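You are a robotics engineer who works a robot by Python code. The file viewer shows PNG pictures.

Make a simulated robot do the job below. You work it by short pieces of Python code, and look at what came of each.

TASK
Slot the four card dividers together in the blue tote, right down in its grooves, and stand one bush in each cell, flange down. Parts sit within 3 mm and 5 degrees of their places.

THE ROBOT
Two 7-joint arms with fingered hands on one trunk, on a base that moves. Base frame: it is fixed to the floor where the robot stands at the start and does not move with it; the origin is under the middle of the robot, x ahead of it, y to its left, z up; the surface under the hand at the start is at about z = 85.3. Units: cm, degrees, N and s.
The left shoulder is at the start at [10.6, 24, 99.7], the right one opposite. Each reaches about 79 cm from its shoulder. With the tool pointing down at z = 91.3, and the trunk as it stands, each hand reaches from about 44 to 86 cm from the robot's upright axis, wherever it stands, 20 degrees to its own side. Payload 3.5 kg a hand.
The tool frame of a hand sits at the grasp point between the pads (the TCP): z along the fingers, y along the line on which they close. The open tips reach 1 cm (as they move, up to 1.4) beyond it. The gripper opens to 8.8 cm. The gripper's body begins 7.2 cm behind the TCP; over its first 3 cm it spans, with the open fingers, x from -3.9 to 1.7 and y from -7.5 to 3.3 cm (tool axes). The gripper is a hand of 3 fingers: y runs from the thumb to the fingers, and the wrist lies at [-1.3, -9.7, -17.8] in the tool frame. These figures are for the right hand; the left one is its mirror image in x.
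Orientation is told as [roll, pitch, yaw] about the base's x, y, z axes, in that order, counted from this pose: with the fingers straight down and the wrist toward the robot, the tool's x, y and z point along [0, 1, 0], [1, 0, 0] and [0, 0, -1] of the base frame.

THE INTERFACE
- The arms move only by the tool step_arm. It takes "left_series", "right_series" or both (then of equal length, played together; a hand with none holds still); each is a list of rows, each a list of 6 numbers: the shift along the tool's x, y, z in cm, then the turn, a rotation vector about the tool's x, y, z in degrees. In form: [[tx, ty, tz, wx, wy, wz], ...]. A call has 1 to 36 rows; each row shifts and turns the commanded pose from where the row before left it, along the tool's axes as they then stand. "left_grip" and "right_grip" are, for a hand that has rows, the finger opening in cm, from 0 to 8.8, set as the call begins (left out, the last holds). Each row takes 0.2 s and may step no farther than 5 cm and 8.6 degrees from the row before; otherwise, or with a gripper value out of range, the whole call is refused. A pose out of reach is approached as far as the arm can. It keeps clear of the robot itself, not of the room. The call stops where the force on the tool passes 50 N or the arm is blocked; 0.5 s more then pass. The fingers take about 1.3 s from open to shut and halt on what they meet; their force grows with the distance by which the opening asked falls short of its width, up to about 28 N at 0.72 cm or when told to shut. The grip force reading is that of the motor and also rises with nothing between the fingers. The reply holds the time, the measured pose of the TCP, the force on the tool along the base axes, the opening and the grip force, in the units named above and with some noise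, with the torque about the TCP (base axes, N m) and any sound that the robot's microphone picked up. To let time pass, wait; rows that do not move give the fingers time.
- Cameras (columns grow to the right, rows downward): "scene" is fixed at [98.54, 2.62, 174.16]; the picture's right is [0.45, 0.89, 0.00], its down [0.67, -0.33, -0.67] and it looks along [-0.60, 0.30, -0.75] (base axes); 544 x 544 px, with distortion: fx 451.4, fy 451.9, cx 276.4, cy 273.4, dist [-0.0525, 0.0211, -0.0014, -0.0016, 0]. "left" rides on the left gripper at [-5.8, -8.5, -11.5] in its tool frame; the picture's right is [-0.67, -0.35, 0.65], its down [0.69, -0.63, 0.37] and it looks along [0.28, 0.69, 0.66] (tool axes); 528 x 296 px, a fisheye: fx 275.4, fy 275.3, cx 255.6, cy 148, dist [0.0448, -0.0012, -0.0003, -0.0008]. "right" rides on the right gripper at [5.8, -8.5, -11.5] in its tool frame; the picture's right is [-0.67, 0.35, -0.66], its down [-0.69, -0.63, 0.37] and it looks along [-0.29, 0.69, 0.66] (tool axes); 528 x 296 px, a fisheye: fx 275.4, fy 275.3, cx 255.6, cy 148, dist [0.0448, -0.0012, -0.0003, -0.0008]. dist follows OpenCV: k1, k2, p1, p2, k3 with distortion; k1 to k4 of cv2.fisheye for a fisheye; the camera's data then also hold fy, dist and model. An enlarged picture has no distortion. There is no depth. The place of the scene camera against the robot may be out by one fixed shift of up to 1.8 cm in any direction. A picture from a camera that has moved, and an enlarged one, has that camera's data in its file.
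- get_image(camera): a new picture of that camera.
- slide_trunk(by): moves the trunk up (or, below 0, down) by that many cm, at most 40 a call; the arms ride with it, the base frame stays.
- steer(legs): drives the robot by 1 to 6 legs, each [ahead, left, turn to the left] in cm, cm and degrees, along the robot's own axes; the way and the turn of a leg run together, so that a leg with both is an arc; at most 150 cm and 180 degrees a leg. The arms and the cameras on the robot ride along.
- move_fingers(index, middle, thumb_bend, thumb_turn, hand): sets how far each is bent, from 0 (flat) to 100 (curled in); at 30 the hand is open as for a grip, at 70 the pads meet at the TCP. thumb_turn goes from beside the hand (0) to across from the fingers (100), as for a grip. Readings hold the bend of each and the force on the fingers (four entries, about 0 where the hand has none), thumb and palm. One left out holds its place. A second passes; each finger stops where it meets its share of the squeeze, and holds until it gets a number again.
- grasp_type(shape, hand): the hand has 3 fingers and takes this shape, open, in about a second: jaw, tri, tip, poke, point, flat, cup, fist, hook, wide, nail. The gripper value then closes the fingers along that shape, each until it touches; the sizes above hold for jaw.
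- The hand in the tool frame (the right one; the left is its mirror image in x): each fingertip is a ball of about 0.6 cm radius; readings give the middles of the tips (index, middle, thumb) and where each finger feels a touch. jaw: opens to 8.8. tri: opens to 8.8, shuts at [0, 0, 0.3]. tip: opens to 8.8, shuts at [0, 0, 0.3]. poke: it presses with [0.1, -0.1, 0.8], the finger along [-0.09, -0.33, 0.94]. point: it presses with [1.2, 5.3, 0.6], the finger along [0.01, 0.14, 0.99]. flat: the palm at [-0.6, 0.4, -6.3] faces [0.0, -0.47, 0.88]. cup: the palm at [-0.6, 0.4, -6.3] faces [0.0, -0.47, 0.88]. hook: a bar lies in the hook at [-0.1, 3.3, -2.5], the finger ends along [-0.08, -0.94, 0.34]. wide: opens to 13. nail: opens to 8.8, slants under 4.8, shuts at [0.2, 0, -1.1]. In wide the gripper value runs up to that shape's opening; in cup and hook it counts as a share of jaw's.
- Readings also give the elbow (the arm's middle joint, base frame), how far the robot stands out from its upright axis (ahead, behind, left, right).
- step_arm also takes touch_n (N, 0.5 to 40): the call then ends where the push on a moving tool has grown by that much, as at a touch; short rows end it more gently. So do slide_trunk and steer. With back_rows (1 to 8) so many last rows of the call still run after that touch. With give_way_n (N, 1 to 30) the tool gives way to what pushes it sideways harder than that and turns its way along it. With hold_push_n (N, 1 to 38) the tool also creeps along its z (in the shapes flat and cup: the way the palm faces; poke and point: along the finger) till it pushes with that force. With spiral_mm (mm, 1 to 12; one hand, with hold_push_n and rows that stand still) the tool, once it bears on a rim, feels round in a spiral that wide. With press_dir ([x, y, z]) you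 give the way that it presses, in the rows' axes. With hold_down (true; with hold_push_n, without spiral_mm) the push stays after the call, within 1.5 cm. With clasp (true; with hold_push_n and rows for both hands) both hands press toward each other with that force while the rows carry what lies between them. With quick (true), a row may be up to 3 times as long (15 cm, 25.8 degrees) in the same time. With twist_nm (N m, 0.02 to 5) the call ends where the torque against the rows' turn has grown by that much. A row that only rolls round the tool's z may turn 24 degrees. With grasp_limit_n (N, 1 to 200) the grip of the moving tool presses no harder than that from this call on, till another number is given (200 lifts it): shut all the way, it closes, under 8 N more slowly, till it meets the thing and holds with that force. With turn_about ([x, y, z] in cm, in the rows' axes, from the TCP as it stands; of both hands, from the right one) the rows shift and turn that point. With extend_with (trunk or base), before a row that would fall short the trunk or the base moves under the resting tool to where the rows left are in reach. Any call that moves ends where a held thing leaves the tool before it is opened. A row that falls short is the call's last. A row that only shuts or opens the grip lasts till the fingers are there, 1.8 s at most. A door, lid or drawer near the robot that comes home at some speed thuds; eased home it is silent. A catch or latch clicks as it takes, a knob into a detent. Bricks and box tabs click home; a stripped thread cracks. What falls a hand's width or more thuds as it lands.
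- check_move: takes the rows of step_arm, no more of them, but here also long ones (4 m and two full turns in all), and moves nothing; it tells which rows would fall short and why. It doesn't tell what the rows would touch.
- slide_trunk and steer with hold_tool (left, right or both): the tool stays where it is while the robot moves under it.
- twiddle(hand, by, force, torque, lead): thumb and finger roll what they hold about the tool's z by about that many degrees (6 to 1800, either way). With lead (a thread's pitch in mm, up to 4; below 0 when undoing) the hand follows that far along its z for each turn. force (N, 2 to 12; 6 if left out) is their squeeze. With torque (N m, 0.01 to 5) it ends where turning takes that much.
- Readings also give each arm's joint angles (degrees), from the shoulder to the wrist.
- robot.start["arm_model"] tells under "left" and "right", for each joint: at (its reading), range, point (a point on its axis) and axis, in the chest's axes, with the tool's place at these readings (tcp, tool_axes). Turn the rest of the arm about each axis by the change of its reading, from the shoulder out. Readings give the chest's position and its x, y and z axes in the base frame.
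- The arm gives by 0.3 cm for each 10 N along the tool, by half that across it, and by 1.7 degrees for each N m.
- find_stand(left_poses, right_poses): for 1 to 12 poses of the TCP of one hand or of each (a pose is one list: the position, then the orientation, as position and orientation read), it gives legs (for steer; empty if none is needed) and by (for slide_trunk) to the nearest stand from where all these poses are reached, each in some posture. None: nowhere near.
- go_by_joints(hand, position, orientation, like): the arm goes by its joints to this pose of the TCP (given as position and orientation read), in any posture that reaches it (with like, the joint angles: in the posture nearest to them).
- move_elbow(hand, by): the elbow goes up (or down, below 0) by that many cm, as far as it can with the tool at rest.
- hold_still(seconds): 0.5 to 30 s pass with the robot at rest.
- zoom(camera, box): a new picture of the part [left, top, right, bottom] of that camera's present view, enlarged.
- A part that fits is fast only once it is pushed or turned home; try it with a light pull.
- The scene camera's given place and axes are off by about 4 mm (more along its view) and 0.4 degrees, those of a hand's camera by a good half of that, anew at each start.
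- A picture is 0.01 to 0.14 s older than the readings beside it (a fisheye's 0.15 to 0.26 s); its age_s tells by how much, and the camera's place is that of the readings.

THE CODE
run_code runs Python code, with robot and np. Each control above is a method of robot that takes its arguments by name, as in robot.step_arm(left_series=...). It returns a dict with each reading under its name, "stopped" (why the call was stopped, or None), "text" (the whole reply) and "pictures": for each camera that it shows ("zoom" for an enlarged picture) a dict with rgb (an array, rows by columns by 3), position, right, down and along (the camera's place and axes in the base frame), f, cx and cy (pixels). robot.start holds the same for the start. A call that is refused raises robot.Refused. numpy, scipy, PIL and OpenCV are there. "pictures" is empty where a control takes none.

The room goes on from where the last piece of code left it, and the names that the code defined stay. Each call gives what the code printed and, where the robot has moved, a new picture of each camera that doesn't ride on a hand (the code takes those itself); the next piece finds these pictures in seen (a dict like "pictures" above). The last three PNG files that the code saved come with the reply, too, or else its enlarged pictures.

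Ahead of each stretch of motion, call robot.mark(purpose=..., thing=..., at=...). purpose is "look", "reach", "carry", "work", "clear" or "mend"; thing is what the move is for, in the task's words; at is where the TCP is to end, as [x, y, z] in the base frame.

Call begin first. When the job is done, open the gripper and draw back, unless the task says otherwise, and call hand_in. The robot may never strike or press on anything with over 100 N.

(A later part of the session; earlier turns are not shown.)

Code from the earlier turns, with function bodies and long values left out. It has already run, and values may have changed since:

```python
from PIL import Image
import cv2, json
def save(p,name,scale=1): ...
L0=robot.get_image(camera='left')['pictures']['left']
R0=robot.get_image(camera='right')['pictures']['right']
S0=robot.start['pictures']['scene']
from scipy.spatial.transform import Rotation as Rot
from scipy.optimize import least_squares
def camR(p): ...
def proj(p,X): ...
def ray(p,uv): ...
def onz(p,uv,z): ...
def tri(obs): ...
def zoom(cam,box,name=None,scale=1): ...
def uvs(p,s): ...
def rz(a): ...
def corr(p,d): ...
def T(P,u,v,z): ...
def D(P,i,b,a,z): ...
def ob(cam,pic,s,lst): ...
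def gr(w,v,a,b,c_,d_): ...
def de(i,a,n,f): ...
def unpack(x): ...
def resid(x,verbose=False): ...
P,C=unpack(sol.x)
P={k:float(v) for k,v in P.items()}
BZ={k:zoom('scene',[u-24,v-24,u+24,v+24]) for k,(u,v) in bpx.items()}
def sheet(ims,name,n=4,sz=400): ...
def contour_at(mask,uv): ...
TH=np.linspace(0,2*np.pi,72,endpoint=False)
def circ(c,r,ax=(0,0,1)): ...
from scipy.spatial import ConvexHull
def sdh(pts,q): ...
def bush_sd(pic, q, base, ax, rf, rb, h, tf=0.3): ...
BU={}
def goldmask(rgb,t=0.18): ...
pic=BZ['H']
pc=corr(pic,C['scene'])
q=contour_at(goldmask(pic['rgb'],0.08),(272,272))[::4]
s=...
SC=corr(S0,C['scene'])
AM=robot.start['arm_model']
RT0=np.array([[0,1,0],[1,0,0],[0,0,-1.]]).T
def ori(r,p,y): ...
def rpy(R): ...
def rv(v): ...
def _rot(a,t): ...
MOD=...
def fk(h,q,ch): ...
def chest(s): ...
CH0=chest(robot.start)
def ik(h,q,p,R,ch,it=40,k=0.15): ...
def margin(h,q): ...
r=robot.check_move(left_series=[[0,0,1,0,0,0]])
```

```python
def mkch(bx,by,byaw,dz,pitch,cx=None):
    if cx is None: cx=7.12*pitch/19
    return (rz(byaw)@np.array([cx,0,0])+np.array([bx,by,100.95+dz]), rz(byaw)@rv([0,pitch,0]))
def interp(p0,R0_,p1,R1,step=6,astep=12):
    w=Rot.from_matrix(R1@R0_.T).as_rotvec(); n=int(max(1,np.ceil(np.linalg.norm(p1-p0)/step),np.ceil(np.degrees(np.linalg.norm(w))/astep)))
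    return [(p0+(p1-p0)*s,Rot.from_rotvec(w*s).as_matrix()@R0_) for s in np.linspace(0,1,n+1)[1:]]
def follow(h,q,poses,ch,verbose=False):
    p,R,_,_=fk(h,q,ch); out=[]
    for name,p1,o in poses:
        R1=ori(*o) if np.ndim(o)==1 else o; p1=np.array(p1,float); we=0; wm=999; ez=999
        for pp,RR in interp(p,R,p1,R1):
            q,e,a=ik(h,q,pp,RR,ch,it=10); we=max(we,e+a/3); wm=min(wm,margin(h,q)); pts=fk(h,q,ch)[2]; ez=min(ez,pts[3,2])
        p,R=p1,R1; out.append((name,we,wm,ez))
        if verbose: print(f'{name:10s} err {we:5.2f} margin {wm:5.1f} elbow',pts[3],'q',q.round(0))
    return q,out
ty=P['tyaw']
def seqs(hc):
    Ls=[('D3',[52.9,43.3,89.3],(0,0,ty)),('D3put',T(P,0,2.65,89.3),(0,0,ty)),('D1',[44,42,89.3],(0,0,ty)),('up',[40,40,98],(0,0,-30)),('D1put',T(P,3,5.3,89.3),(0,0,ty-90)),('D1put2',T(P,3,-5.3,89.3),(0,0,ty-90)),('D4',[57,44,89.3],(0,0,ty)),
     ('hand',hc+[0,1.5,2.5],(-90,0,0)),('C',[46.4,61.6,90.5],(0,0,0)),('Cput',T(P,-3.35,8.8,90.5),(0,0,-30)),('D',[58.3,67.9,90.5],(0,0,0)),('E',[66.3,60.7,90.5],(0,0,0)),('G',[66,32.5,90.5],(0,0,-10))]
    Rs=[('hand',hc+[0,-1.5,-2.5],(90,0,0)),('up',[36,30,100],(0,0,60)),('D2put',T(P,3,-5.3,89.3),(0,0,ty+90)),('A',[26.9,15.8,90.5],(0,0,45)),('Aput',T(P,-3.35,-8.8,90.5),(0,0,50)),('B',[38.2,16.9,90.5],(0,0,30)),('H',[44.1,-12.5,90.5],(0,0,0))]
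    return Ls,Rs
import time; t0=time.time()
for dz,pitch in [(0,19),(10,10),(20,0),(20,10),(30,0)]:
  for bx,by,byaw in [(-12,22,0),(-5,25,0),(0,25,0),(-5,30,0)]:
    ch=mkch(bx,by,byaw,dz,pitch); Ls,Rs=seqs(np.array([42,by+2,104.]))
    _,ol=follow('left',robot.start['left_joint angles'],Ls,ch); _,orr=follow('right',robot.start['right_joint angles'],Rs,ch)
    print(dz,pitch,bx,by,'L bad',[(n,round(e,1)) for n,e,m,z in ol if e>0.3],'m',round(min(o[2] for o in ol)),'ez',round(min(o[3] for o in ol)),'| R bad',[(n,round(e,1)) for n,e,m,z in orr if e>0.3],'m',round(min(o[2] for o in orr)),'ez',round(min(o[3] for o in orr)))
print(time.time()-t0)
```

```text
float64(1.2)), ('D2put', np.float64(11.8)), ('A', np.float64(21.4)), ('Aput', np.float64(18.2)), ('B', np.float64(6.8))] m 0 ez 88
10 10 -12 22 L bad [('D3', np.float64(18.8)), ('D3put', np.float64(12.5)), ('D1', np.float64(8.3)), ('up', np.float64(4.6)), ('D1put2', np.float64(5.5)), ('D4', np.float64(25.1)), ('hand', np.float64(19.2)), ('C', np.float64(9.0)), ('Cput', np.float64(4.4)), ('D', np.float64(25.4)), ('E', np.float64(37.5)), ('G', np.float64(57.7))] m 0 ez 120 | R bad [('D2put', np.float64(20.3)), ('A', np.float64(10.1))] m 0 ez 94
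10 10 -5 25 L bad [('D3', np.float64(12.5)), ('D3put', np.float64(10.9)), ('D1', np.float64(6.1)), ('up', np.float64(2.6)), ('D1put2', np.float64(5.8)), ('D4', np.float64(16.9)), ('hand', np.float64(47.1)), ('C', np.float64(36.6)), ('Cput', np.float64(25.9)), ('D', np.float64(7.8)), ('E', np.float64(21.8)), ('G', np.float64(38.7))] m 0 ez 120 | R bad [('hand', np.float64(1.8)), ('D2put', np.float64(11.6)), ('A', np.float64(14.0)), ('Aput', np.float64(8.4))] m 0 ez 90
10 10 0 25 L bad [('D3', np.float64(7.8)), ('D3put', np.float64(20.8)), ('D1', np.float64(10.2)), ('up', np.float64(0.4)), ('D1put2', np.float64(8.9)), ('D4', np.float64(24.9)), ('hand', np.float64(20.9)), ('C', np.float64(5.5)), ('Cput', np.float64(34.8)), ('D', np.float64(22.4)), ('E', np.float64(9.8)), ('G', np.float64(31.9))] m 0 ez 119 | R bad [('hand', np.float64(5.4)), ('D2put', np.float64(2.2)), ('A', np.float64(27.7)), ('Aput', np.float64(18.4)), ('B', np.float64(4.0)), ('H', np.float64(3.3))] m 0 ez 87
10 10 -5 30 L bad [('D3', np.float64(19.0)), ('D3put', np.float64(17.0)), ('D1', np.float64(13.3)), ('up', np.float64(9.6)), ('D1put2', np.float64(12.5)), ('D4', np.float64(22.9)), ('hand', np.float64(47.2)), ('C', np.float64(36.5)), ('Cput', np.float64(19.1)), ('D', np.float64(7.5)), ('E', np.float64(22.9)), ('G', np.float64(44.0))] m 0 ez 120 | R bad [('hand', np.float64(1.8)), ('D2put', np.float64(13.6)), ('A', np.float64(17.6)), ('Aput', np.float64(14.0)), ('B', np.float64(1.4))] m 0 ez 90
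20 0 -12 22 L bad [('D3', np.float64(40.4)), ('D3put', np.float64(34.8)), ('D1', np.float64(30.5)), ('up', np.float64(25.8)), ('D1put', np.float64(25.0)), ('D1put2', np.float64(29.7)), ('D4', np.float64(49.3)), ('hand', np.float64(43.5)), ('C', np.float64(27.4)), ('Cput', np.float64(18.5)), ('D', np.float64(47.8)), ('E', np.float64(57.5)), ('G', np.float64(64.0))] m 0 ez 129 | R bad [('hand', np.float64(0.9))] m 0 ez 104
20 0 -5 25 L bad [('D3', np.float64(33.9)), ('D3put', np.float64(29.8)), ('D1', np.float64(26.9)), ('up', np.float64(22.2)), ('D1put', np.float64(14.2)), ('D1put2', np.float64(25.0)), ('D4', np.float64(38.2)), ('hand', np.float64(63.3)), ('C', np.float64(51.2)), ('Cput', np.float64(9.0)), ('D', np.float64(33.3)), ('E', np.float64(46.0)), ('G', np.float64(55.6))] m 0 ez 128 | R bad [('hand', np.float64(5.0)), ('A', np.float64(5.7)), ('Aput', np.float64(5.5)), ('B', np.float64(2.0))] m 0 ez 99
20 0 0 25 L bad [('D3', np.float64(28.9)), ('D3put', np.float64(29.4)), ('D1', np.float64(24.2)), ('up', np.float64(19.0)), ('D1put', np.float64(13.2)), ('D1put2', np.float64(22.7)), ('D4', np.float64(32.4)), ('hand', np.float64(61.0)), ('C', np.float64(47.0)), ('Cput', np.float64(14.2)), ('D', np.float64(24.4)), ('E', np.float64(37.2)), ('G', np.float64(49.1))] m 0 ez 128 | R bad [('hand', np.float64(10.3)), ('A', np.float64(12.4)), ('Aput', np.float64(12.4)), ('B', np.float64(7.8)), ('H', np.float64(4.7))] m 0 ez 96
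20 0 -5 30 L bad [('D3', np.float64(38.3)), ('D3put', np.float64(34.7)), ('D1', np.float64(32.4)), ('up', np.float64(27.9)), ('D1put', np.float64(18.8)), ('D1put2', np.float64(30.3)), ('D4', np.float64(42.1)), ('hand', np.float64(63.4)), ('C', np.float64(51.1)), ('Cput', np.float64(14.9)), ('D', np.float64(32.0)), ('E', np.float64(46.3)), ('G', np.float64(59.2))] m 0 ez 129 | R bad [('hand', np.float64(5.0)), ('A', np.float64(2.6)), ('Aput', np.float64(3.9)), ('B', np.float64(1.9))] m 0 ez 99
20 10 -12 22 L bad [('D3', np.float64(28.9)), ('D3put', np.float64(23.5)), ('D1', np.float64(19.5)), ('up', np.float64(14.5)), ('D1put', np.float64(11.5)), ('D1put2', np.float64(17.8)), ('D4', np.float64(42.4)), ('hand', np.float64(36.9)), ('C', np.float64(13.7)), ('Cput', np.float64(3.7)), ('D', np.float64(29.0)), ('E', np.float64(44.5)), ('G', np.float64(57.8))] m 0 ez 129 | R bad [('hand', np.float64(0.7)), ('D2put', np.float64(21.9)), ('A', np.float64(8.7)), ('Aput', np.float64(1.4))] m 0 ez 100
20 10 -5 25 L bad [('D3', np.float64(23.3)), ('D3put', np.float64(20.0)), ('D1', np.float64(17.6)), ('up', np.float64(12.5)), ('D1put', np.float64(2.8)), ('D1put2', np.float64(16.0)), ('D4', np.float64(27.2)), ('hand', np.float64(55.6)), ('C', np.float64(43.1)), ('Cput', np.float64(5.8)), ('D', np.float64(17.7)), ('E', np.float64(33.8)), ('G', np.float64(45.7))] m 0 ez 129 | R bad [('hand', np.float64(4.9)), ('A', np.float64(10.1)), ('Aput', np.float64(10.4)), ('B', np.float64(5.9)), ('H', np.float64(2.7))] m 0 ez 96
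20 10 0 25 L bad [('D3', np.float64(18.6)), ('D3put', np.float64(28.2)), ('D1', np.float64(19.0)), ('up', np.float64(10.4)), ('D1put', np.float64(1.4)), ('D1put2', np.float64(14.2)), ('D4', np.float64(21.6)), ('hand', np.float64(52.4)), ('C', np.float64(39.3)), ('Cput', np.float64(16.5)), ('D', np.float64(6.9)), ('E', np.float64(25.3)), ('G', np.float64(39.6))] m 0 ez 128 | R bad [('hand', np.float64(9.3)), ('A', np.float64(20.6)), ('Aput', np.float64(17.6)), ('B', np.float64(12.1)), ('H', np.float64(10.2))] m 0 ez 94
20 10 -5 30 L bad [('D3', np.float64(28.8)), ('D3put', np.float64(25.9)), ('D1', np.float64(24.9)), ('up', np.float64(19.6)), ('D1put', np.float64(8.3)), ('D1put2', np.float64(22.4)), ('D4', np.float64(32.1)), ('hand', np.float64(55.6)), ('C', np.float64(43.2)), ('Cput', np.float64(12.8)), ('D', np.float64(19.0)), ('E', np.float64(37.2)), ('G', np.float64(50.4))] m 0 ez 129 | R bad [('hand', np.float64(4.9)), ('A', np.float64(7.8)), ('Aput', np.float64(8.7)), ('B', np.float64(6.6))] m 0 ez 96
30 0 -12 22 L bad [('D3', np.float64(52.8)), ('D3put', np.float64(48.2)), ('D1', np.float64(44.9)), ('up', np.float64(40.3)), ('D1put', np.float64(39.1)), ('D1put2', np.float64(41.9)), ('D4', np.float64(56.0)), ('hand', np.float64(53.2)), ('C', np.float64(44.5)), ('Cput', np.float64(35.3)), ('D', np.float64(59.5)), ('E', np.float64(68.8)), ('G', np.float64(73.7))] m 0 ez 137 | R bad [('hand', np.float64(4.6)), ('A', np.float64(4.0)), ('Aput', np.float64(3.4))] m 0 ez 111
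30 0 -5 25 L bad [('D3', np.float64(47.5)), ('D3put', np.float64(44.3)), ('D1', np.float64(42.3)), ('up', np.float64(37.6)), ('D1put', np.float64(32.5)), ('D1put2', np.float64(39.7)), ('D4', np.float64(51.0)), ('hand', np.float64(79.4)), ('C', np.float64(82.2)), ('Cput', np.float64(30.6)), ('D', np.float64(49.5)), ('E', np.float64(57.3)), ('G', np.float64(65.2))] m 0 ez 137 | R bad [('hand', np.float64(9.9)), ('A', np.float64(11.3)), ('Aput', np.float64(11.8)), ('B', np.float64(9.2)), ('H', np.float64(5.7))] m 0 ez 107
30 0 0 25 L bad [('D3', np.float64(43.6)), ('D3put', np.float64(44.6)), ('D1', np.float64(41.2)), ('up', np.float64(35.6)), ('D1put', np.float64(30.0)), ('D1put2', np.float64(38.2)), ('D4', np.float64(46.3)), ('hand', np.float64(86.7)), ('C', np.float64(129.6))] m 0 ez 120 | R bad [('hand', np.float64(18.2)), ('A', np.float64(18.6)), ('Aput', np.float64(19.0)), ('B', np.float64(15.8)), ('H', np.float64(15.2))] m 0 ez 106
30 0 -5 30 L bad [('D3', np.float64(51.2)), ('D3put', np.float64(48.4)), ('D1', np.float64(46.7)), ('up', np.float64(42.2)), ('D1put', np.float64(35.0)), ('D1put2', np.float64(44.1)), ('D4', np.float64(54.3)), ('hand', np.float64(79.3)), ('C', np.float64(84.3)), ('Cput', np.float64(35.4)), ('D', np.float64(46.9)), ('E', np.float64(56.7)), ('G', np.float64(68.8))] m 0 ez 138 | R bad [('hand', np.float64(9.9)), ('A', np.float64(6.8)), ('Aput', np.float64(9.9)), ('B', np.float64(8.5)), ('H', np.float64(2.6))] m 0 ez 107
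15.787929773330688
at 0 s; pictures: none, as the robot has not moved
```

```python
def _rotb(a,t):
    K=np.array([[0,-a[2],a[1]],[a[2],0,-a[0]],[-a[1],a[0],0]]); return np.eye(3)+np.sin(t)[:,None,None]*K+(1-np.cos(t))[:,None,None]*(K@K)
def fkb(h,Q,ch):
    m=MOD[h]; N=len(Q); R=np.tile(ch[1],(N,1,1)); t=np.tile(ch[0],(N,1)); pts=[]; axs=[]
    for i in range(7):
        pts.append(R@m['pt'][i]+t); axs.append(R@m['ax'][i])
        Ri=_rotb(m['ax'][i],np.radians(Q[:,i]-m['at'][i])); t=t+np.einsum('nij,nj->ni',R,m['pt'][i]-Ri@m['pt'][i]); R=R@Ri
    return R@m['tcp']+t,R@m['R'],np.stack(pts,1),np.stack(axs,1)
def ikb(h,Q,p,R,ch,it=40,k=0.0):
    rg=MOD[h]['rg']; mid=rg.mean(1); half=(rg[:,1]-rg[:,0])/2; Q=Q.copy()
    for n in range(it+1):
        p0,R0_,pts,axs=fkb(h,Q,ch); e=np.c_[(p-p0)/30,Rot.from_matrix(R@R0_.transpose(0,2,1)).as_rotvec()]
        if n==it: break
        J=np.concatenate([np.cross(axs,p0[:,None]-pts)/30,axs],2).transpose(0,2,1)
        for rep in range(2):
            Jp=J.transpose(0,2,1)@np.linalg.inv(J@J.transpose(0,2,1)+2e-3*np.eye(6)); dq=np.einsum('nij,nj->ni',Jp,e)
            blk=((Q<=rg[:,0]+1e-6)&(dq<0))|((Q>=rg[:,1]-1e-6)&(dq>0))
            if rep==0: J=J*(~blk)[:,None,:]
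        if k and n<it-5: dq+=np.einsum('nij,nj->ni',np.eye(7)-Jp@J,-k*((Q-mid)/half)**5)
        dq*=np.minimum(1,0.4/np.maximum(np.abs(dq).max(1),1e-9))[:,None]; Q=np.clip(Q+np.degrees(dq),rg[:,0],rg[:,1])
    return Q,np.linalg.norm(e[:,:3],axis=1)*30+np.degrees(np.linalg.norm(e[:,3:],axis=1))/3,pts
rng=np.random.default_rng(0)
def allsol(h,p,R,ch,N=300,k=0):
    rg=MOD[h]['rg']; Q=rng.uniform(rg[:,0],rg[:,1],(N,7)); Q,e,pts=ikb(h,Q,np.array(p,float),R,ch,60,k); ok=e<0.1
    return Q[ok],pts[ok]
def show(h,p,o,ch):
    Q,pts=allsol(h,p,ori(*o),ch,k=0.15); rg=MOD[h]['rg']; out=[]
    m=np.minimum(Q-rg[:,0],rg[:,1]-Q).min(1) if len(Q) else []
    for i in np.argsort(-np.array(m)):
        if all(np.abs(Q[i]-Q[j]).max()>45 for j in out): out.append(i); print('   ',Q[i].round(0),'m',m[i].round(0),'elbow',pts[i,3].round(0))
        if len(out)>=5: break
ch=mkch(-5,25,0,20,0); Ls,Rs=seqs(np.array([42,27,104.]))
for n,p,o in Ls: print('L',n); show('left',p,o,ch)
for n,p,o in Rs: print('R',n); show('right',p,o,ch)
```

```text
L D3
    [ 42.  34. -41.  89.  51. -91.  82.] m 55.0 elbow [ 21.  62. 104.]
    [ 70.  48. -86.  90.  62. -69. 102.] m 54.0 elbow [ 26.  64. 118.]
    [  90.   45. -117.   90. -144.   51.  -92.] m 20.0 elbow [ 29.  60. 125.]
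    [ 33. -16.  20.  89. 130.  92. 151.] m 7.0 elbow [16. 40. 98.]
    [  35.   22.  -24.   89.  162.   98. -170.] m 2.0 elbow [ 19.  57. 100.]
L D3put
    [-13. -11. -21. 137. 118. 112. 153.] m 7.0 elbow [-5. 42. 92.]
    [  -8.    0.  -25.  137.   20. -119.   62.] m 7.0 elbow [-3. 48. 91.]
    [  11.   31.  -42.  138.   46. -131.  107.] m 6.0 elbow [ 7. 62. 95.]
    [  26.   44.  -56.  139.  143.  128. -146.] m 5.0 elbow [ 13.  67. 101.]
    [  66.   53.  -98.  139.   59. -111.  154.] m 5.0 elbow [ 24.  66. 116.]
L D1
    [  21.   18.  -21.  110.   40. -112.   74.] m 34.0 elbow [13. 56. 95.]
    [ 51.  51. -67. 112.  57. -93. 111.] m 32.0 elbow [ 22.  67. 111.]
    [ 16. -14.   2. 110. 127. 105. 151.] m 9.0 elbow [ 9. 41. 93.]
    [  95.   48. -122.  112. -159.   63.  -76.] m 5.0 elbow [ 28.  61. 128.]
    [  30.   35.  -37.  111.  162.  107. -156.] m 2.0 elbow [ 16.  63. 100.]
L up
    [  26.   27.  -15.  122.   77. -118.   52.] m 22.0 elbow [15. 61. 98.]
    [ 56.  65. -61. 124.  73. -71.  66.] m 20.0 elbow [ 19.  72. 117.]
    [  96.   67. -110.  124.   59.  -43.   82.] m 20.0 elbow [ 22.  68. 131.]
    [  92.   68. -105.  124. -143.   46. -124.] m 20.0 elbow [ 22.  69. 129.]
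    [ 23.  -5.   5. 122. 136. 143. 104.] m 18.0 elbow [13. 45. 94.]
L D1put
    [  10.   23.   -5.  117.  104. -124.   -6.] m 27.0 elbow [ 7. 60. 94.]
    [  17.   49.  -26.  117. -130.   88.  115.] m 27.0 elbow [  9.  70. 102.]
    [ 21.  55. -33. 118. 102. -78. -15.] m 26.0 elbow [ 10.  72. 105.]
    [  87.   69. -120.  119.  -66.   16.  126.] m 25.0 elbow [ 21.  70. 127.]
    [ 49.  72. -72. 119. -99.  45. 133.] m 25.0 elbow [ 16.  74. 117.]
L D1put2
    [  20.   21.  -24.  113.   90. -109.   -0.] m 31.0 elbow [12. 58. 95.]
    [  34.   42.  -46.  114. -133.   78.  136.] m 30.0 elbow [ 17.  66. 104.]
    [ 45.  50. -61. 114.  90. -62.  -0.] m 30.0 elbow [ 20.  68. 109.]
    [  93.   50. -120.  114.   85.  -11.    3.] m 27.0 elbow [ 27.  62. 127.]
    [ 100.   45. -129.  114. -131.    1. -142.] m 18.0 elbow [ 28.  59. 130.]
L D4
    [ 67.  44. -77.  77.  63. -67.  90.] m 67.0 elbow [ 27.  62. 115.]
    [ 42.  24. -27.  76.  43. -89.  66.] m 47.0 elbow [ 22.  57. 103.]
    [  89.   41. -115.   77. -134.   46. -102.] m 30.0 elbow [ 29.  58. 124.]
    [ 44. -17.  32.  77. 129.  84. 151.] m 6.0 elbow [ 20.  39. 101.]
    [100. -22. 137.  77. 109.  39. 120.] m 1.0 elbow [ 25.  31. 120.]
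L hand
    [ 11.   8.  -7. 114.  82. -57.  61.] m 30.0 elbow [ 7. 52. 92.]
    [  16.   29.  -23.  114. -119.   32. -128.] m 30.0 elbow [10. 62. 96.]
    [ 25.  45. -39. 115.  54. -11.  93.] m 29.0 elbow [ 13.  68. 102.]
    [ 44.  58. -65. 115. 114.  17.  33.] m 29.0 elbow [ 18.  71. 111.]
    [  75.   60. -104.  116.  -58.  -46. -107.] m 28.0 elbow [ 23.  68. 122.]
L C
    [ 16.  38.  -1. 100.  61. -91.  39.] m 44.0 elbow [10. 67. 99.]
    [ 34.  73. -47. 101.  65. -58.  60.] m 43.0 elbow [ 12.  76. 115.]
    [ 70.  80. -98. 102.  57. -37.  77.] m 42.0 elbow [ 16.  74. 124.]
    [  61.   80.  -85.  102. -141.   42. -129.] m 23.0 elbow [ 15.  75. 122.]
    [  35.   -9.   49.  101.   30. -110.   -5.] m 14.0 elbow [18. 45. 97.]
L Cput
L D
    [ 67.  62. -87.  58. 102. -35.  21.] m 56.0 elbow [ 22.  69. 119.]
    [ 46.  53. -37.  57.  78. -58.  22.] m 55.0 elbow [ 20.  69. 111.]
    [ 40.  32.   8.  56.  53. -79.  10.] m 54.0 elbow [ 21.  62. 105.]
    [ 52.  11.  54.  57.  19. -85. -14.] m 34.0 elbow [ 25.  53. 105.]
    [ 78.   8. 112.  57. 115.  69.  94.] m 31.0 elbow [ 30.  48. 115.]
L E
L G
R hand
    [ 14.  19. -26. 107.  77. -30.  56.] m 37.0 elbow [ 9. -7. 94.]
    [  19.   29.  -35.  107. -119.   17. -123.] m 37.0 elbow [ 11. -11.  96.]
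    [ 26.  37. -46. 107.  34.  -7. 103.] m 37.0 elbow [ 14. -14.  99.]
    [ 38.  46. -63. 108. 113.  15.  25.] m 36.0 elbow [ 18. -17. 105.]
    [  73.   48. -108.  108.  -54.  -53. -109.] m 36.0 elbow [ 26. -14. 118.]
R up
    [  47.   15.  -39.  111.   79. -108.   47.] m 33.0 elbow [ 24.  -2. 103.]
    [ 113.   34. -114.  112. -125.   25. -121.] m 32.0 elbow [ 28.  -1. 136.]
    [ 108.   36. -108.  112.   72.  -32.   66.] m 32.0 elbow [ 29.  -3. 133.]
    [ 31. -15. -18. 110. 144. 138. 108.] m 8.0 elbow [15. 11. 97.]
    [ 136.   15. -141.  111.  128.   15.   13.] m 6.0 elbow [ 22.  11. 143.]
R D2put
    [ 70.  27. -81.  94. 102. -52. -11.] m 50.0 elbow [ 29.  -4. 113.]
    [  55.   23.  -64.   94. -124.   71.  132.] m 40.0 elbow [ 26.  -4. 106.]
    [  94.   25. -111.   94.  -62.   21.  136.] m 36.0 elbow [ 31.   1. 124.]
    [ 40.  10. -43.  93.  89. -97.  -7.] m 33.0 elbow [21. -0. 99.]
    [ 103.   20. -123.   93.  -14.   13.  100.] m 24.0 elbow [ 30.   4. 128.]
R A
    [ -7. -10. -15. 137. 145. 128. 103.] m 7.0 elbow [-2.  7. 91.]
    [   2.   18.  -26.  138.   61. -114.   35.] m 6.0 elbow [ 3. -7. 92.]
    [  80.   57. -110.  140.   34.  -60.  100.] m 4.0 elbow [ 25. -17. 123.]
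    [ 112.   33. -144.  138.  158.   55.  -58.] m 3.0 elbow [ 29.  -2. 134.]
R Aput
    [  14.    5.  -42.  125.   51. -113.   42.] m 19.0 elbow [ 8.  0. 92.]
    [  84.   33. -103.  126.   47.  -65.  102.] m 18.0 elbow [ 30.  -5. 121.]
    [  0. -13. -33. 124. 141. 118. 122.] m 10.0 elbow [ 1.  9. 92.]
    [ 133.   -4. -143.  124.  158.   47.  -14.] m 4.0 elbow [ 22.  19. 137.]
    [ 140.  -13. -147.  124.   -4.  -50. -153.] m 0.0 elbow [ 18.  23. 137.]
R B
    [  15.    6.  -19.  118.   50. -112.   37.] m 26.0 elbow [ 9. -1. 93.]
    [ 50.  48. -66. 120.  57. -78.  76.] m 24.0 elbow [ 22. -16. 110.]
    [ 10. -13.  -8. 118. 143. 116. 122.] m 10.0 elbow [ 7.  8. 93.]
    [  77.   52.  -97.  120. -162.   60. -117.] m 2.0 elbow [ 26. -15. 121.]
R H
    [ 12.  41.  -0. 105.  63. -91.  41.] m 39.0 elbow [  8. -19.  99.]
    [ 38.  80. -57. 107.  63. -51.  66.] m 37.0 elbow [ 11. -27. 118.]
    [  49.   83.  -72.  107. -144.   46. -133.] m 20.0 elbow [ 12. -27. 121.]
    [  31.   -8.   48.  106.   35. -114.   -3.] m 15.0 elbow [16.  5. 96.]
    [ 33.  -9.  50. 106. 138. 114. 100.] m 14.0 elbow [16.  5. 96.]
at 0 s; pictures: none, as the robot has not moved
```

```python
QG=np.array([50,45,-65,90,60,-80,90.])
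def quality(h,plist,ch):
    # plist: list of (p,R); best joint margin within the good family, elbow at 25..135
    n=len(plist); seeds=np.array([QG,[30,35,-40,100,80,-90,20],[80,45,-100,100,70,-50,90]])
    p=np.repeat(np.array([a for a,b in plist],float),3,0); R=np.repeat(np.array([b for a,b in plist]),3,0)
    Q,e,pts=ikb(h,np.tile(seeds,(n,1)),p,R,ch,30,0.1); rg=MOD[h]['rg'].copy(); rg[3,0]=15
    m=np.minimum(Q-rg[:,0],rg[:,1]-Q).min(1); m=np.where(e<0.1,m,-e*5); m=np.where(pts[:,3,2]<97,np.minimum(m,-1),m)
    return m.reshape(n,3).max(1)
cells={(i,j):T(P,i*3.35,[-8.83,-2.65,2.65,8.83][j],90.5) for i in(-1,1) for j in range(4)}
def Dp(i,a,z=89.3): return D(P,i,0,a,z)
items={}
for h,sg in(('left',1),('right',-1)):
    it={}
    it['longpick']=[(Dp(3,2.65*sg),ori(0,0,ty))]; it['longput']=[(T(P,0,2.65*sg,89.3),ori(0,0,ty))]
    for i in(1,2,4): it[f'D{i}']=[(Dp(i,2.5*sg),ori(0,0,ty))]
    for j in(-1,0,1): it[f'g{j}']=[(T(P,2.5,5.3*j,89.3),ori(0,0,ty-90*sg))]
    for k,b in BU.items(): it[k]=[([b[0],b[1],90.5],ori(0,0,y)) for y in(-60,-30,0,30,60)]
    for c,p in cells.items(): it[f'c{c[0]}{c[1]}']=[(p,ori(0,0,ty-sg*y)) for y in(0,45,90)]
    items[h]=it
def table(ch):
    res={}
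    for h in items:
        pl=[x for v in items[h].values() for x in v]; m=quality(h,pl,ch); i=0; res[h]={}
        for k,v in items[h].items(): res[h][k]=int(m[i:i+len(v)].max()); i+=len(v)
    return res
def score(r):
    L,R=r['left'],r['right']
    s=dict(long=max(min(L['longpick'],L['longput']),min(R['longpick'],R['longput'])),
     D1=max(min(L['D1'],L['g-1']),min(R['D1'],R['g1'])), D4=max(min(L['D4'],L['g0']),min(R['D4'],R['g0'])), D2=max(min(L['D2'],R['g-1']),min(R['D2'],L['g1'])),
     far=min(L[k] for k in 'CDEF'),G=L['G'],near=min(R[k] for k in 'ABH'),cl=min(L[k] for k in('c-13','c13','c12','c11','c-12')),cr=min(R[k] for k in('c-10','c10','c-11')))
    return s
t0=time.time(); res=[]
for dz in(10,20):
  for sx in(-2,2,6):
    for by in(18,24,30,36):
      for byaw in(-10,0,10):
        ch=mkch(sx-3.5,by,byaw,dz,5,0); s=score(table(ch)); res.append((min(s.values()),dz,sx,by,byaw,s))
res.sort(key=lambda r:-r[0])
for r in res[:14]: print(r)
print(time.time()-t0)
```

```text
(4, 20, -2, 30, -10, {'long': 9, 'D1': 28, 'D4': 19, 'D2': 36, 'far': 35, 'G': 25, 'near': 16, 'cl': 4, 'cr': 36})
(2, 10, -2, 24, 0, {'long': 25, 'D1': 36, 'D4': 20, 'D2': 37, 'far': 16, 'G': 18, 'near': 2, 'cl': 6, 'cr': 26})
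(2, 20, 2, 24, 0, {'long': 23, 'D1': 31, 'D4': 18, 'D2': 34, 'far': 34, 'G': 34, 'near': 2, 'cl': 5, 'cr': 25})
(1, 10, 2, 18, 0, {'long': 14, 'D1': 25, 'D4': 12, 'D2': 26, 'far': 36, 'G': 49, 'near': 2, 'cl': 1, 'cr': 27})
(1, 10, 2, 24, 10, {'long': 5, 'D1': 41, 'D4': 32, 'D2': 25, 'far': 16, 'G': 15, 'near': 1, 'cl': 6, 'cr': 9})
(0, 20, 2, 30, 0, {'long': 22, 'D1': 42, 'D4': 29, 'D2': 34, 'far': 35, 'G': 22, 'near': 0, 'cl': 3, 'cr': 19})
(0, 20, 6, 18, 0, {'long': 12, 'D1': 19, 'D4': 12, 'D2': 24, 'far': 46, 'G': 57, 'near': 0, 'cl': 1, 'cr': 27})
(-1, 10, 2, 18, 10, {'long': 11, 'D1': 38, 'D4': 23, 'D2': 35, 'far': -1, 'G': 26, 'near': 1, 'cl': 8, 'cr': 18})
(-1, 10, 6, 18, 10, {'long': 4, 'D1': 36, 'D4': 30, 'D2': 26, 'far': 36, 'G': 48, 'near': -1, 'cl': 0, 'cr': 12})
(-1, 20, -2, 24, -10, {'long': -1, 'D1': 20, 'D4': 18, 'D2': 34, 'far': 33, 'G': 36, 'near': 17, 'cl': 6, 'cr': 38})
(-1, 20, -2, 36, -10, {'long': 25, 'D1': 39, 'D4': 22, 'D2': 41, 'far': 31, 'G': -1, 'near': 17, 'cl': 4, 'cr': 32})
(-1, 20, 2, 18, 0, {'long': -1, 'D1': 20, 'D4': 19, 'D2': 33, 'far': 25, 'G': 41, 'near': 6, 'cl': 8, 'cr': 33})
(-1, 20, 2, 24, -10, {'long': 1, 'D1': 19, 'D4': 11, 'D2': 25, 'far': 44, 'G': 54, 'near': 10, 'cl': -1, 'cr': 34})
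(-1, 20, 6, 18, 10, {'long': 2, 'D1': 31, 'D4': 23, 'D2': 33, 'far': 25, 'G': 40, 'near': -1, 'cl': 7, 'cr': 19})
20.831117153167725
at 0 s; pictures: none, as the robot has not moved
```

```python
def score(r):
    L,R=r['left'],r['right']
    return dict(long=max(min(L['longpick'],L['longput']),min(R['longpick'],R['longput'])),
     D1=max(min(L['D1'],L['g-1']),min(R['D1'],R['g1'])), D4=max(min(L['D4'],L['g0']),min(R['D4'],R['g0'])), D2=max(min(L['D2'],R['g-1']),min(R['D2'],L['g1'])),
     far=min(L[k] for k in 'CDEF'),G=L['G'],near=min(R[k] for k in 'ABH'),cl=min(L[k] for k in('c10','c13','c12','c11','c-11')),cr=min(R[k] for k in('c-10','c-13','c-12')))
res=[]
for dz in(12,20):
  for sx in(-6,-3,0):
    for by in(26,31,36,41):
      for byaw in(-25,-17,-10):
        ch=mkch(sx-3.5,by,byaw,dz,5,0); r=table(ch); s=score(r); res.append((min(s.values()),dz,sx,by,byaw,s,r))
res.sort(key=lambda r:-r[0])
for r in res[:10]: print(r[:6])
print(res[0][6])
```

```text
(11, 20, 0, 36, -10, {'long': 22, 'D1': 40, 'D4': 18, 'D2': 36, 'far': 42, 'G': 22, 'near': 13, 'cl': 11, 'cr': 28})
(8, 12, -3, 41, -17, {'long': 21, 'D1': 42, 'D4': 15, 'D2': 35, 'far': 36, 'G': 20, 'near': 22, 'cl': 8, 'cr': 35})
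(8, 12, 0, 41, -10, {'long': 9, 'D1': 39, 'D4': 36, 'D2': 35, 'far': 34, 'G': 18, 'near': 10, 'cl': 8, 'cr': 21})
(8, 20, 0, 41, -17, {'long': 21, 'D1': 40, 'D4': 17, 'D2': 35, 'far': 34, 'G': 30, 'near': 21, 'cl': 8, 'cr': 33})
(6, 12, -3, 36, -10, {'long': 21, 'D1': 43, 'D4': 17, 'D2': 37, 'far': 34, 'G': 6, 'near': 13, 'cl': 9, 'cr': 29})
(6, 20, 0, 31, -10, {'long': 19, 'D1': 31, 'D4': 15, 'D2': 32, 'far': 45, 'G': 35, 'near': 12, 'cl': 6, 'cr': 30})
(5, 12, -3, 31, -10, {'long': 19, 'D1': 34, 'D4': 15, 'D2': 33, 'far': 37, 'G': 27, 'near': 12, 'cl': 5, 'cr': 32})
(5, 20, -3, 31, -10, {'long': 5, 'D1': 29, 'D4': 21, 'D2': 39, 'far': 28, 'G': 14, 'near': 18, 'cl': 11, 'cr': 30})
(5, 20, 0, 36, -17, {'long': 18, 'D1': 32, 'D4': 13, 'D2': 29, 'far': 37, 'G': 40, 'near': 19, 'cl': 5, 'cr': 32})
(4, 12, 0, 36, -10, {'long': 16, 'D1': 44, 'D4': 26, 'D2': 30, 'far': 37, 'G': 33, 'near': 7, 'cl': 4, 'cr': 22})
{'left': {'longpick': 46, 'longput': -1, 'D1': 28, 'D2': 36, 'D4': 56, 'g-1': 25, 'g0': 18, 'g1': 14, 'A': 37, 'B': 44, 'C': 42, 'D': 62, 'E': 50, 'F': 42, 'G': 22, 'H': -120, 'c-10': 20, 'c-11': 11, 'c-12': 5, 'c-13': 0, 'c10': 30, 'c11': 21, 'c12': 16, 'c13': 12}, 'right': {'longpick': 30, 'longput': 22, 'D1': 40, 'D2': 36, 'D4': 14, 'g-1': 44, 'g0': 46, 'g1': 42, 'A': 13, 'B': 37, 'C': -18, 'D': -117, 'E': -118, 'F': -62, 'G': -24, 'H': 58, 'c-10': 28, 'c-11': 30, 'c-12': 33, 'c-13': 39, 'c10': 44, 'c11': 45, 'c12': 47, 'c13': 37}}
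at 0 s; pictures: none, as the robot has not moved
```

```python
z=zoom('scene',[50,235,210,395]); a=np.clip(255*(z['rgb']/255.)**0.55,0,255).astype(np.uint8); Image.fromarray(a).resize((924,924),Image.LANCZOS).save('a.png'); ZB=z
z=zoom('scene',[300,180,544,424]); a=np.clip(255*(z['rgb']/255.)**0.55,0,255).astype(np.uint8); Image.fromarray(a).resize((924,924),Image.LANCZOS).save('b.png')
for x,y in[(80,40),(95,40),(110,40),(95,70),(95,0)]:
    print(x,y,robot.find_stand(left_poses=[[x,y,92,0,0,0]])['text'].replace('\n',' '))
print(onz(SC,[[343,217],[300,238],[250,263],[215,281],[185,295],[172,303],[156,324],[120,343],[60,375]],85.32))
```

```text
80 40 legs: [[7.5, 15.0, 0.0], [0.0, 0.0, -30.0]] by: 10.0
95 40 legs: [[97.5, -30.0, 0.0], [0.0, 0.0, 15.0]] by: 0.0
110 40 legs: [[97.5, -30.0, 0.0], [0.0, 0.0, 15.0]] by: 0.0
95 70 legs: [[60.0, 97.5, 0.0], [0.0, 0.0, -30.0]] by: 0.0
95 0 legs: [[105.0, -30.0, 0.0]] by: 0.0
[[ 14.9   66.76  85.32]
 [ 17.1   50.8   85.32]
 [ 19.62  33.92  85.32]
 [ 21.39  23.02  85.32]
 [ 22.37  14.4   85.32]
 [ 23.38  10.6   85.32]
 [ 27.88   5.09  85.32]
 [ 29.41  -4.14  85.32]
 [ 31.85 -18.37  85.32]]
at 0 s; pictures: scene, a.png, b.png
```

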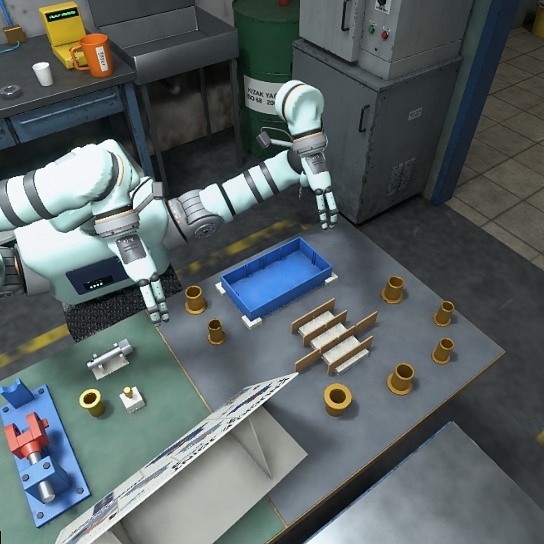

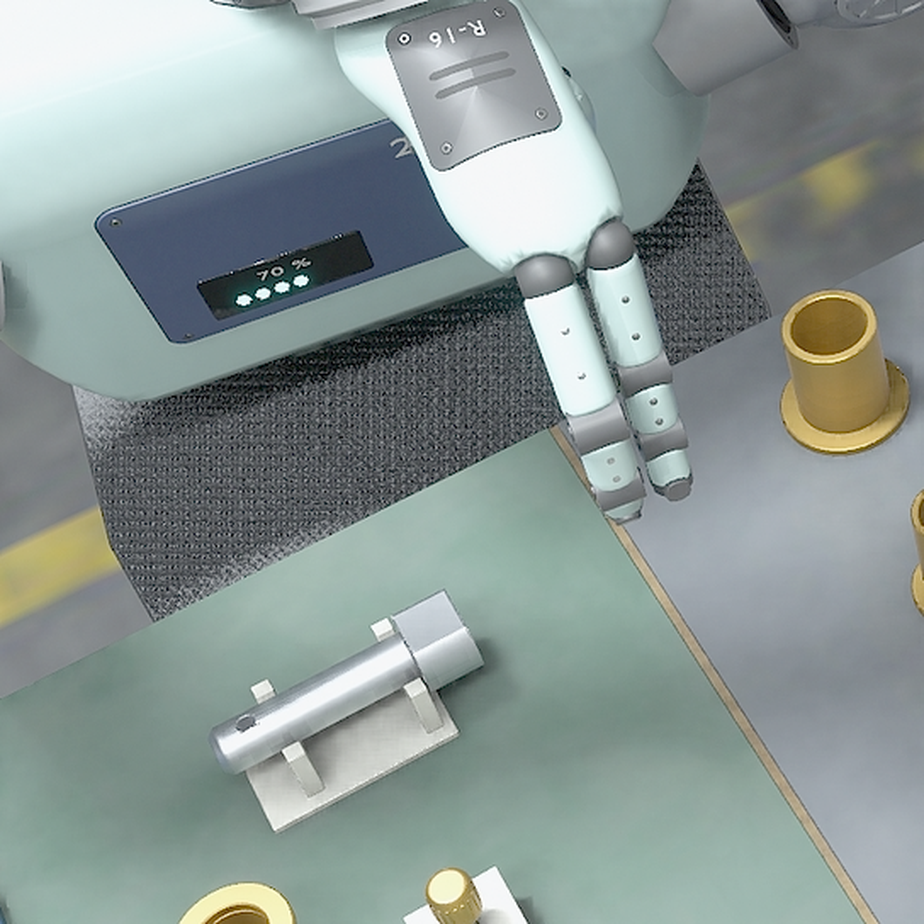

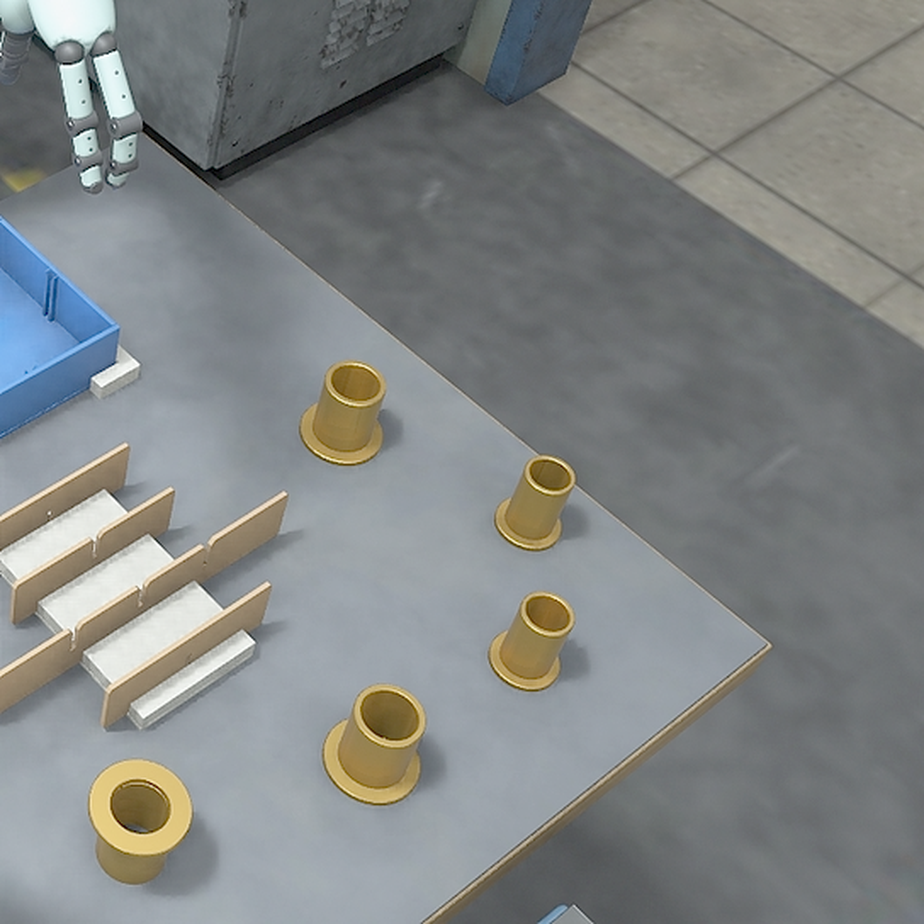

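```python
S=dict(robot.start)
def upd(r):
    for k,v in r.items():
        if k!='pictures': S[k]=v
    return r
robot.mark(purpose='reach',thing='long card divider',at=[53.6,38.0,89.3])
r=upd(robot.slide_trunk(by=20)); print(r['text'])
```

```text
time: 3.0
left_position: [38.65, 41.06, 134.85]
left_orientation: [0.0, 0.1, 0.0]
left_contact_force: [-0.1, -0.9, 0.4]
left_wrist_torque: [0.03, 0.0, 0.0]
left_grip_width: 8.77
left_gripper_force: 0.0
left_shape: jaw
left_bend: [30.0, 30.0, 30.0, 97.0]
left_finger forces: [0.0, 0.0, 0.1, 0.0, 0.0, 0.1]
left_fingertips: [[-0.57, 4.83, 0.19], [0.88, 5.04, 0.35], [0.02, -5.01, 0.13]]
left_joint angles: [8.8, 117.5, 31.7, 95.8, 142.9, -102.2, 53.4]
left_elbow: [5.77, 49.82, 137.6]
right_position: [47.33, 5.49, 136.96]
right_orientation: [-0.1, 0.1, 0.1]
right_contact_force: [-0.1, 0.0, -0.4]
right_wrist_torque: [-0.02, -0.02, -0.01]
right_grip_width: 8.76
right_gripper_force: 0.1
right_shape: jaw
right_bend: [30.0, 30.0, 30.0, 97.0]
right_finger forces: [0.1, 0.0, 0.1, 0.0, 0.0, 0.1]
right_fingertips: [[0.49, 4.92, 0.19], [-0.9, 4.95, 0.36], [-0.03, -5.03, 0.09]]
right_joint angles: [144.5, 31.8, -96.3, 68.5, -99.8, 97.4, -145.3]
right_elbow: [23.28, -20.56, 148.83]
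trunk travel left (down, up): [-30.0, 15.5]
robot x, y, heading: [-0.02, 0.28, 0.1]
stands out: [53.8, 23.1, 57.5, 28.9]
chest position: [-0.6, 0.28, 122.36]
chest axes: [[0.9977, -0.0001, -0.0679], [0.0, 1.0, -0.002], [0.0679, 0.002, 0.9977]]
at 3 s; pictures: scene
```

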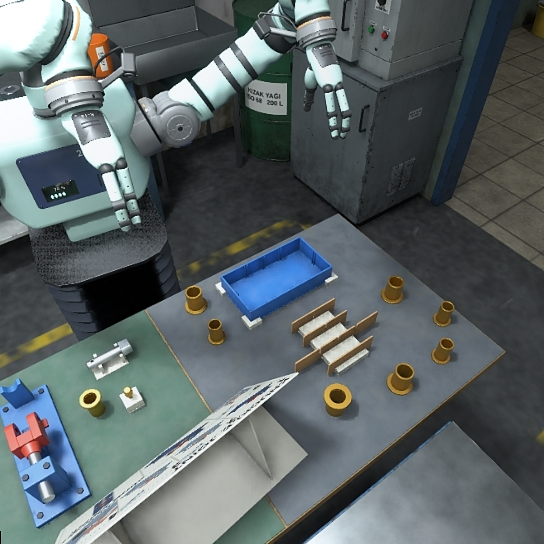

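```python
def chat(bx,by,byaw): return (rz(byaw)@np.array([-0.58,0,0])+np.array([bx,by,122.36]), rz(byaw)@rv([0,3.9,0]))
res=[]
for bx in(-6,-4,-2,0):
  for by in(33,36,39,42):
    for byaw in(-16,-12,-8,-4):
        r=table(chat(bx,by,byaw)); s=score(r); res.append((min(s.values()),bx,by,byaw,s,r))
res.sort(key=lambda r:-r[0])
for r in res[:10]: print(r[:5])
print(res[0][5])
ch=chat(*res[0][1:4])
for hx in(34,40,46):
  for hz in(102,108,114):
    print(hx,hz,[(quality('left',[([hx,35.5,hz+2],ori(-90,0,y))],ch)[0].round(0),quality('right',[([hx,32.5,hz-2],ori(90,0,y))],ch)[0].round(0)) for y in(-20,-10,0,10)])
```

```text
(13, -4, 36, -12, {'long': 23, 'D1': 36, 'D4': 20, 'D2': 39, 'far': 38, 'G': 17, 'near': 18, 'cl': 13, 'cr': 33})
(12, -4, 39, -16, {'long': 22, 'D1': 36, 'D4': 20, 'D2': 38, 'far': 39, 'G': 22, 'near': 23, 'cl': 12, 'cr': 36})
(11, -4, 33, -8, {'long': 24, 'D1': 36, 'D4': 22, 'D2': 40, 'far': 32, 'G': 11, 'near': 14, 'cl': 13, 'cr': 31})
(11, -2, 36, -8, {'long': 21, 'D1': 42, 'D4': 23, 'D2': 39, 'far': 40, 'G': 19, 'near': 11, 'cl': 13, 'cr': 25})
(11, -2, 39, -12, {'long': 20, 'D1': 43, 'D4': 22, 'D2': 38, 'far': 37, 'G': 23, 'near': 16, 'cl': 11, 'cr': 28})
(10, -4, 33, -12, {'long': 16, 'D1': 31, 'D4': 18, 'D2': 36, 'far': 40, 'G': 27, 'near': 17, 'cl': 10, 'cr': 31})
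(10, -4, 36, -16, {'long': 15, 'D1': 31, 'D4': 17, 'D2': 35, 'far': 42, 'G': 30, 'near': 21, 'cl': 10, 'cr': 32})
(10, -2, 33, -8, {'long': 25, 'D1': 37, 'D4': 18, 'D2': 36, 'far': 42, 'G': 28, 'near': 10, 'cl': 10, 'cr': 27})
(10, -2, 36, -12, {'long': 24, 'D1': 37, 'D4': 17, 'D2': 35, 'far': 40, 'G': 31, 'near': 14, 'cl': 10, 'cr': 29})
(10, -2, 42, -16, {'long': 19, 'D1': 43, 'D4': 19, 'D2': 37, 'far': 33, 'G': 26, 'near': 21, 'cl': 10, 'cr': 31})
{'left': {'longpick': 48, 'longput': 3, 'D1': 30, 'D2': 39, 'D4': 58, 'g-1': 27, 'g0': 20, 'g1': 16, 'A': 38, 'B': 45, 'C': 44, 'D': 59, 'E': 47, 'F': 38, 'G': 17, 'H': -115, 'c-10': 22, 'c-11': 13, 'c-12': 7, 'c-13': 3, 'c10': 32, 'c11': 23, 'c12': 18, 'c13': 14}, 'right': {'longpick': 23, 'longput': 27, 'D1': 36, 'D2': 31, 'D4': -9, 'g-1': 49, 'g0': 47, 'g1': 39, 'A': 18, 'B': 43, 'C': -34, 'D': -104, 'E': -135, 'F': -73, 'G': -38, 'H': 64, 'c-10': 33, 'c-11': 35, 'c-12': 38, 'c-13': 36, 'c10': 48, 'c11': 50, 'c12': 43, 'c13': 33}}
34 102 [(np.float64(20.0), np.float64(-1.0)), (np.float64(15.0), np.float64(-1.0)), (np.float64(11.0), np.float64(32.0)), (np.float64(-1.0), np.float64(38.0))]
34 108 [(np.float64(14.0), np.float64(-1.0)), (np.float64(8.0), np.float64(19.0)), (np.float64(3.0), np.float64(24.0)), (np.float64(-1.0), np.float64(31.0))]
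34 114 [(np.float64(9.0), np.float64(-1.0)), (np.float64(2.0), np.float64(12.0)), (np.float64(-8.0), np.float64(18.0)), (np.float64(-18.0), np.float64(24.0))]
40 102 [(np.float64(33.0), np.float64(-1.0)), (np.float64(26.0), np.float64(39.0)), (np.float64(21.0), np.float64(45.0)), (np.float64(-1.0), np.float64(51.0))]
40 108 [(np.float64(26.0), np.float64(-1.0)), (np.float64(19.0), np.float64(31.0)), (np.float64(13.0), np.float64(37.0)), (np.float64(9.0), np.float64(45.0))]
40 114 [(np.float64(22.0), np.float64(-1.0)), (np.float64(14.0), np.float64(25.0)), (np.float64(8.0), np.float64(31.0)), (np.float64(3.0), np.float64(39.0))]
46 102 [(np.float64(45.0), np.float64(-1.0)), (np.float64(38.0), np.float64(50.0)), (np.float64(32.0), np.float64(59.0)), (np.float64(27.0), np.float64(38.0))]
46 108 [(np.float64(40.0), np.float64(40.0)), (np.float64(32.0), np.float64(45.0)), (np.float64(25.0), np.float64(51.0)), (np.float64(20.0), np.float64(41.0))]
46 114 [(np.float64(35.0), np.float64(34.0)), (np.float64(27.0), np.float64(39.0)), (np.float64(21.0), np.float64(45.0)), (np.float64(15.0), np.float64(46.0))]
at 3 s; pictures: none, as the robot has not moved
```

```python
d=rz(6-0.1)@np.array([-3.5+0.02,36.5-0.28,0])/np.sinc(6/180)
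robot.mark(purpose='reach',thing='long card divider',at=[53.6,38.0,89.3])
r=upd(robot.steer(legs=[[float(d[0]),float(d[1]),-12.1]])); print(r['text'])
L1=robot.get_image(camera='left')['pictures']['left']; R1=robot.get_image(camera='right')['pictures']['right']
save(L1,'l.png',2); save(R1,'r.png',2)
```

```text
time: 5.5
left_position: [42.92, 67.59, 135.14]
left_orientation: [0.2, -0.1, -12.2]
left_contact_force: [0.2, -0.8, 0.7]
left_wrist_torque: [0.0, 0.02, 0.0]
left_grip_width: 8.77
left_gripper_force: 0.0
left_shape: jaw
left_bend: [30.0, 30.0, 30.0, 97.0]
left_finger forces: [0.0, 0.0, 0.0, 0.0, 0.1, 0.1]
left_fingertips: [[-0.57, 4.83, 0.19], [0.88, 5.04, 0.35], [0.02, -5.01, 0.13]]
left_joint angles: [8.9, 117.7, 31.8, 95.8, 142.9, -102.3, 53.6]
left_elbow: [12.88, 83.94, 137.72]
right_position: [43.93, 31.17, 137.14]
right_orientation: [0.2, -0.1, -12.3]
right_contact_force: [-1.3, 0.0, 0.0]
right_wrist_torque: [0.0, 0.02, -0.03]
right_grip_width: 8.76
right_gripper_force: 0.0
right_shape: jaw
right_bend: [30.0, 30.0, 30.0, 97.0]
right_finger forces: [0.1, 0.0, 0.0, 0.1, 0.0, 0.0]
right_fingertips: [[0.49, 4.92, 0.19], [-0.9, 4.95, 0.36], [-0.03, -5.03, 0.09]]
right_joint angles: [144.6, 32.1, -96.2, 68.7, -99.8, 97.4, -145.3]
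right_elbow: [15.34, 11.42, 148.64]
trunk travel left (down, up): [-29.9, 15.5]
robot x, y, heading: [-3.04, 36.37, -12.3]
stands out: [53.7, 23.7, 57.0, 29.4]
chest position: [-4.14, 36.34, 122.38]
chest axes: [[0.975, -0.2116, -0.0671], [0.2122, 0.9772, 0.0012], [0.0653, -0.0154, 0.9977]]
at 6 s; pictures: scene, l.png, r.png
```

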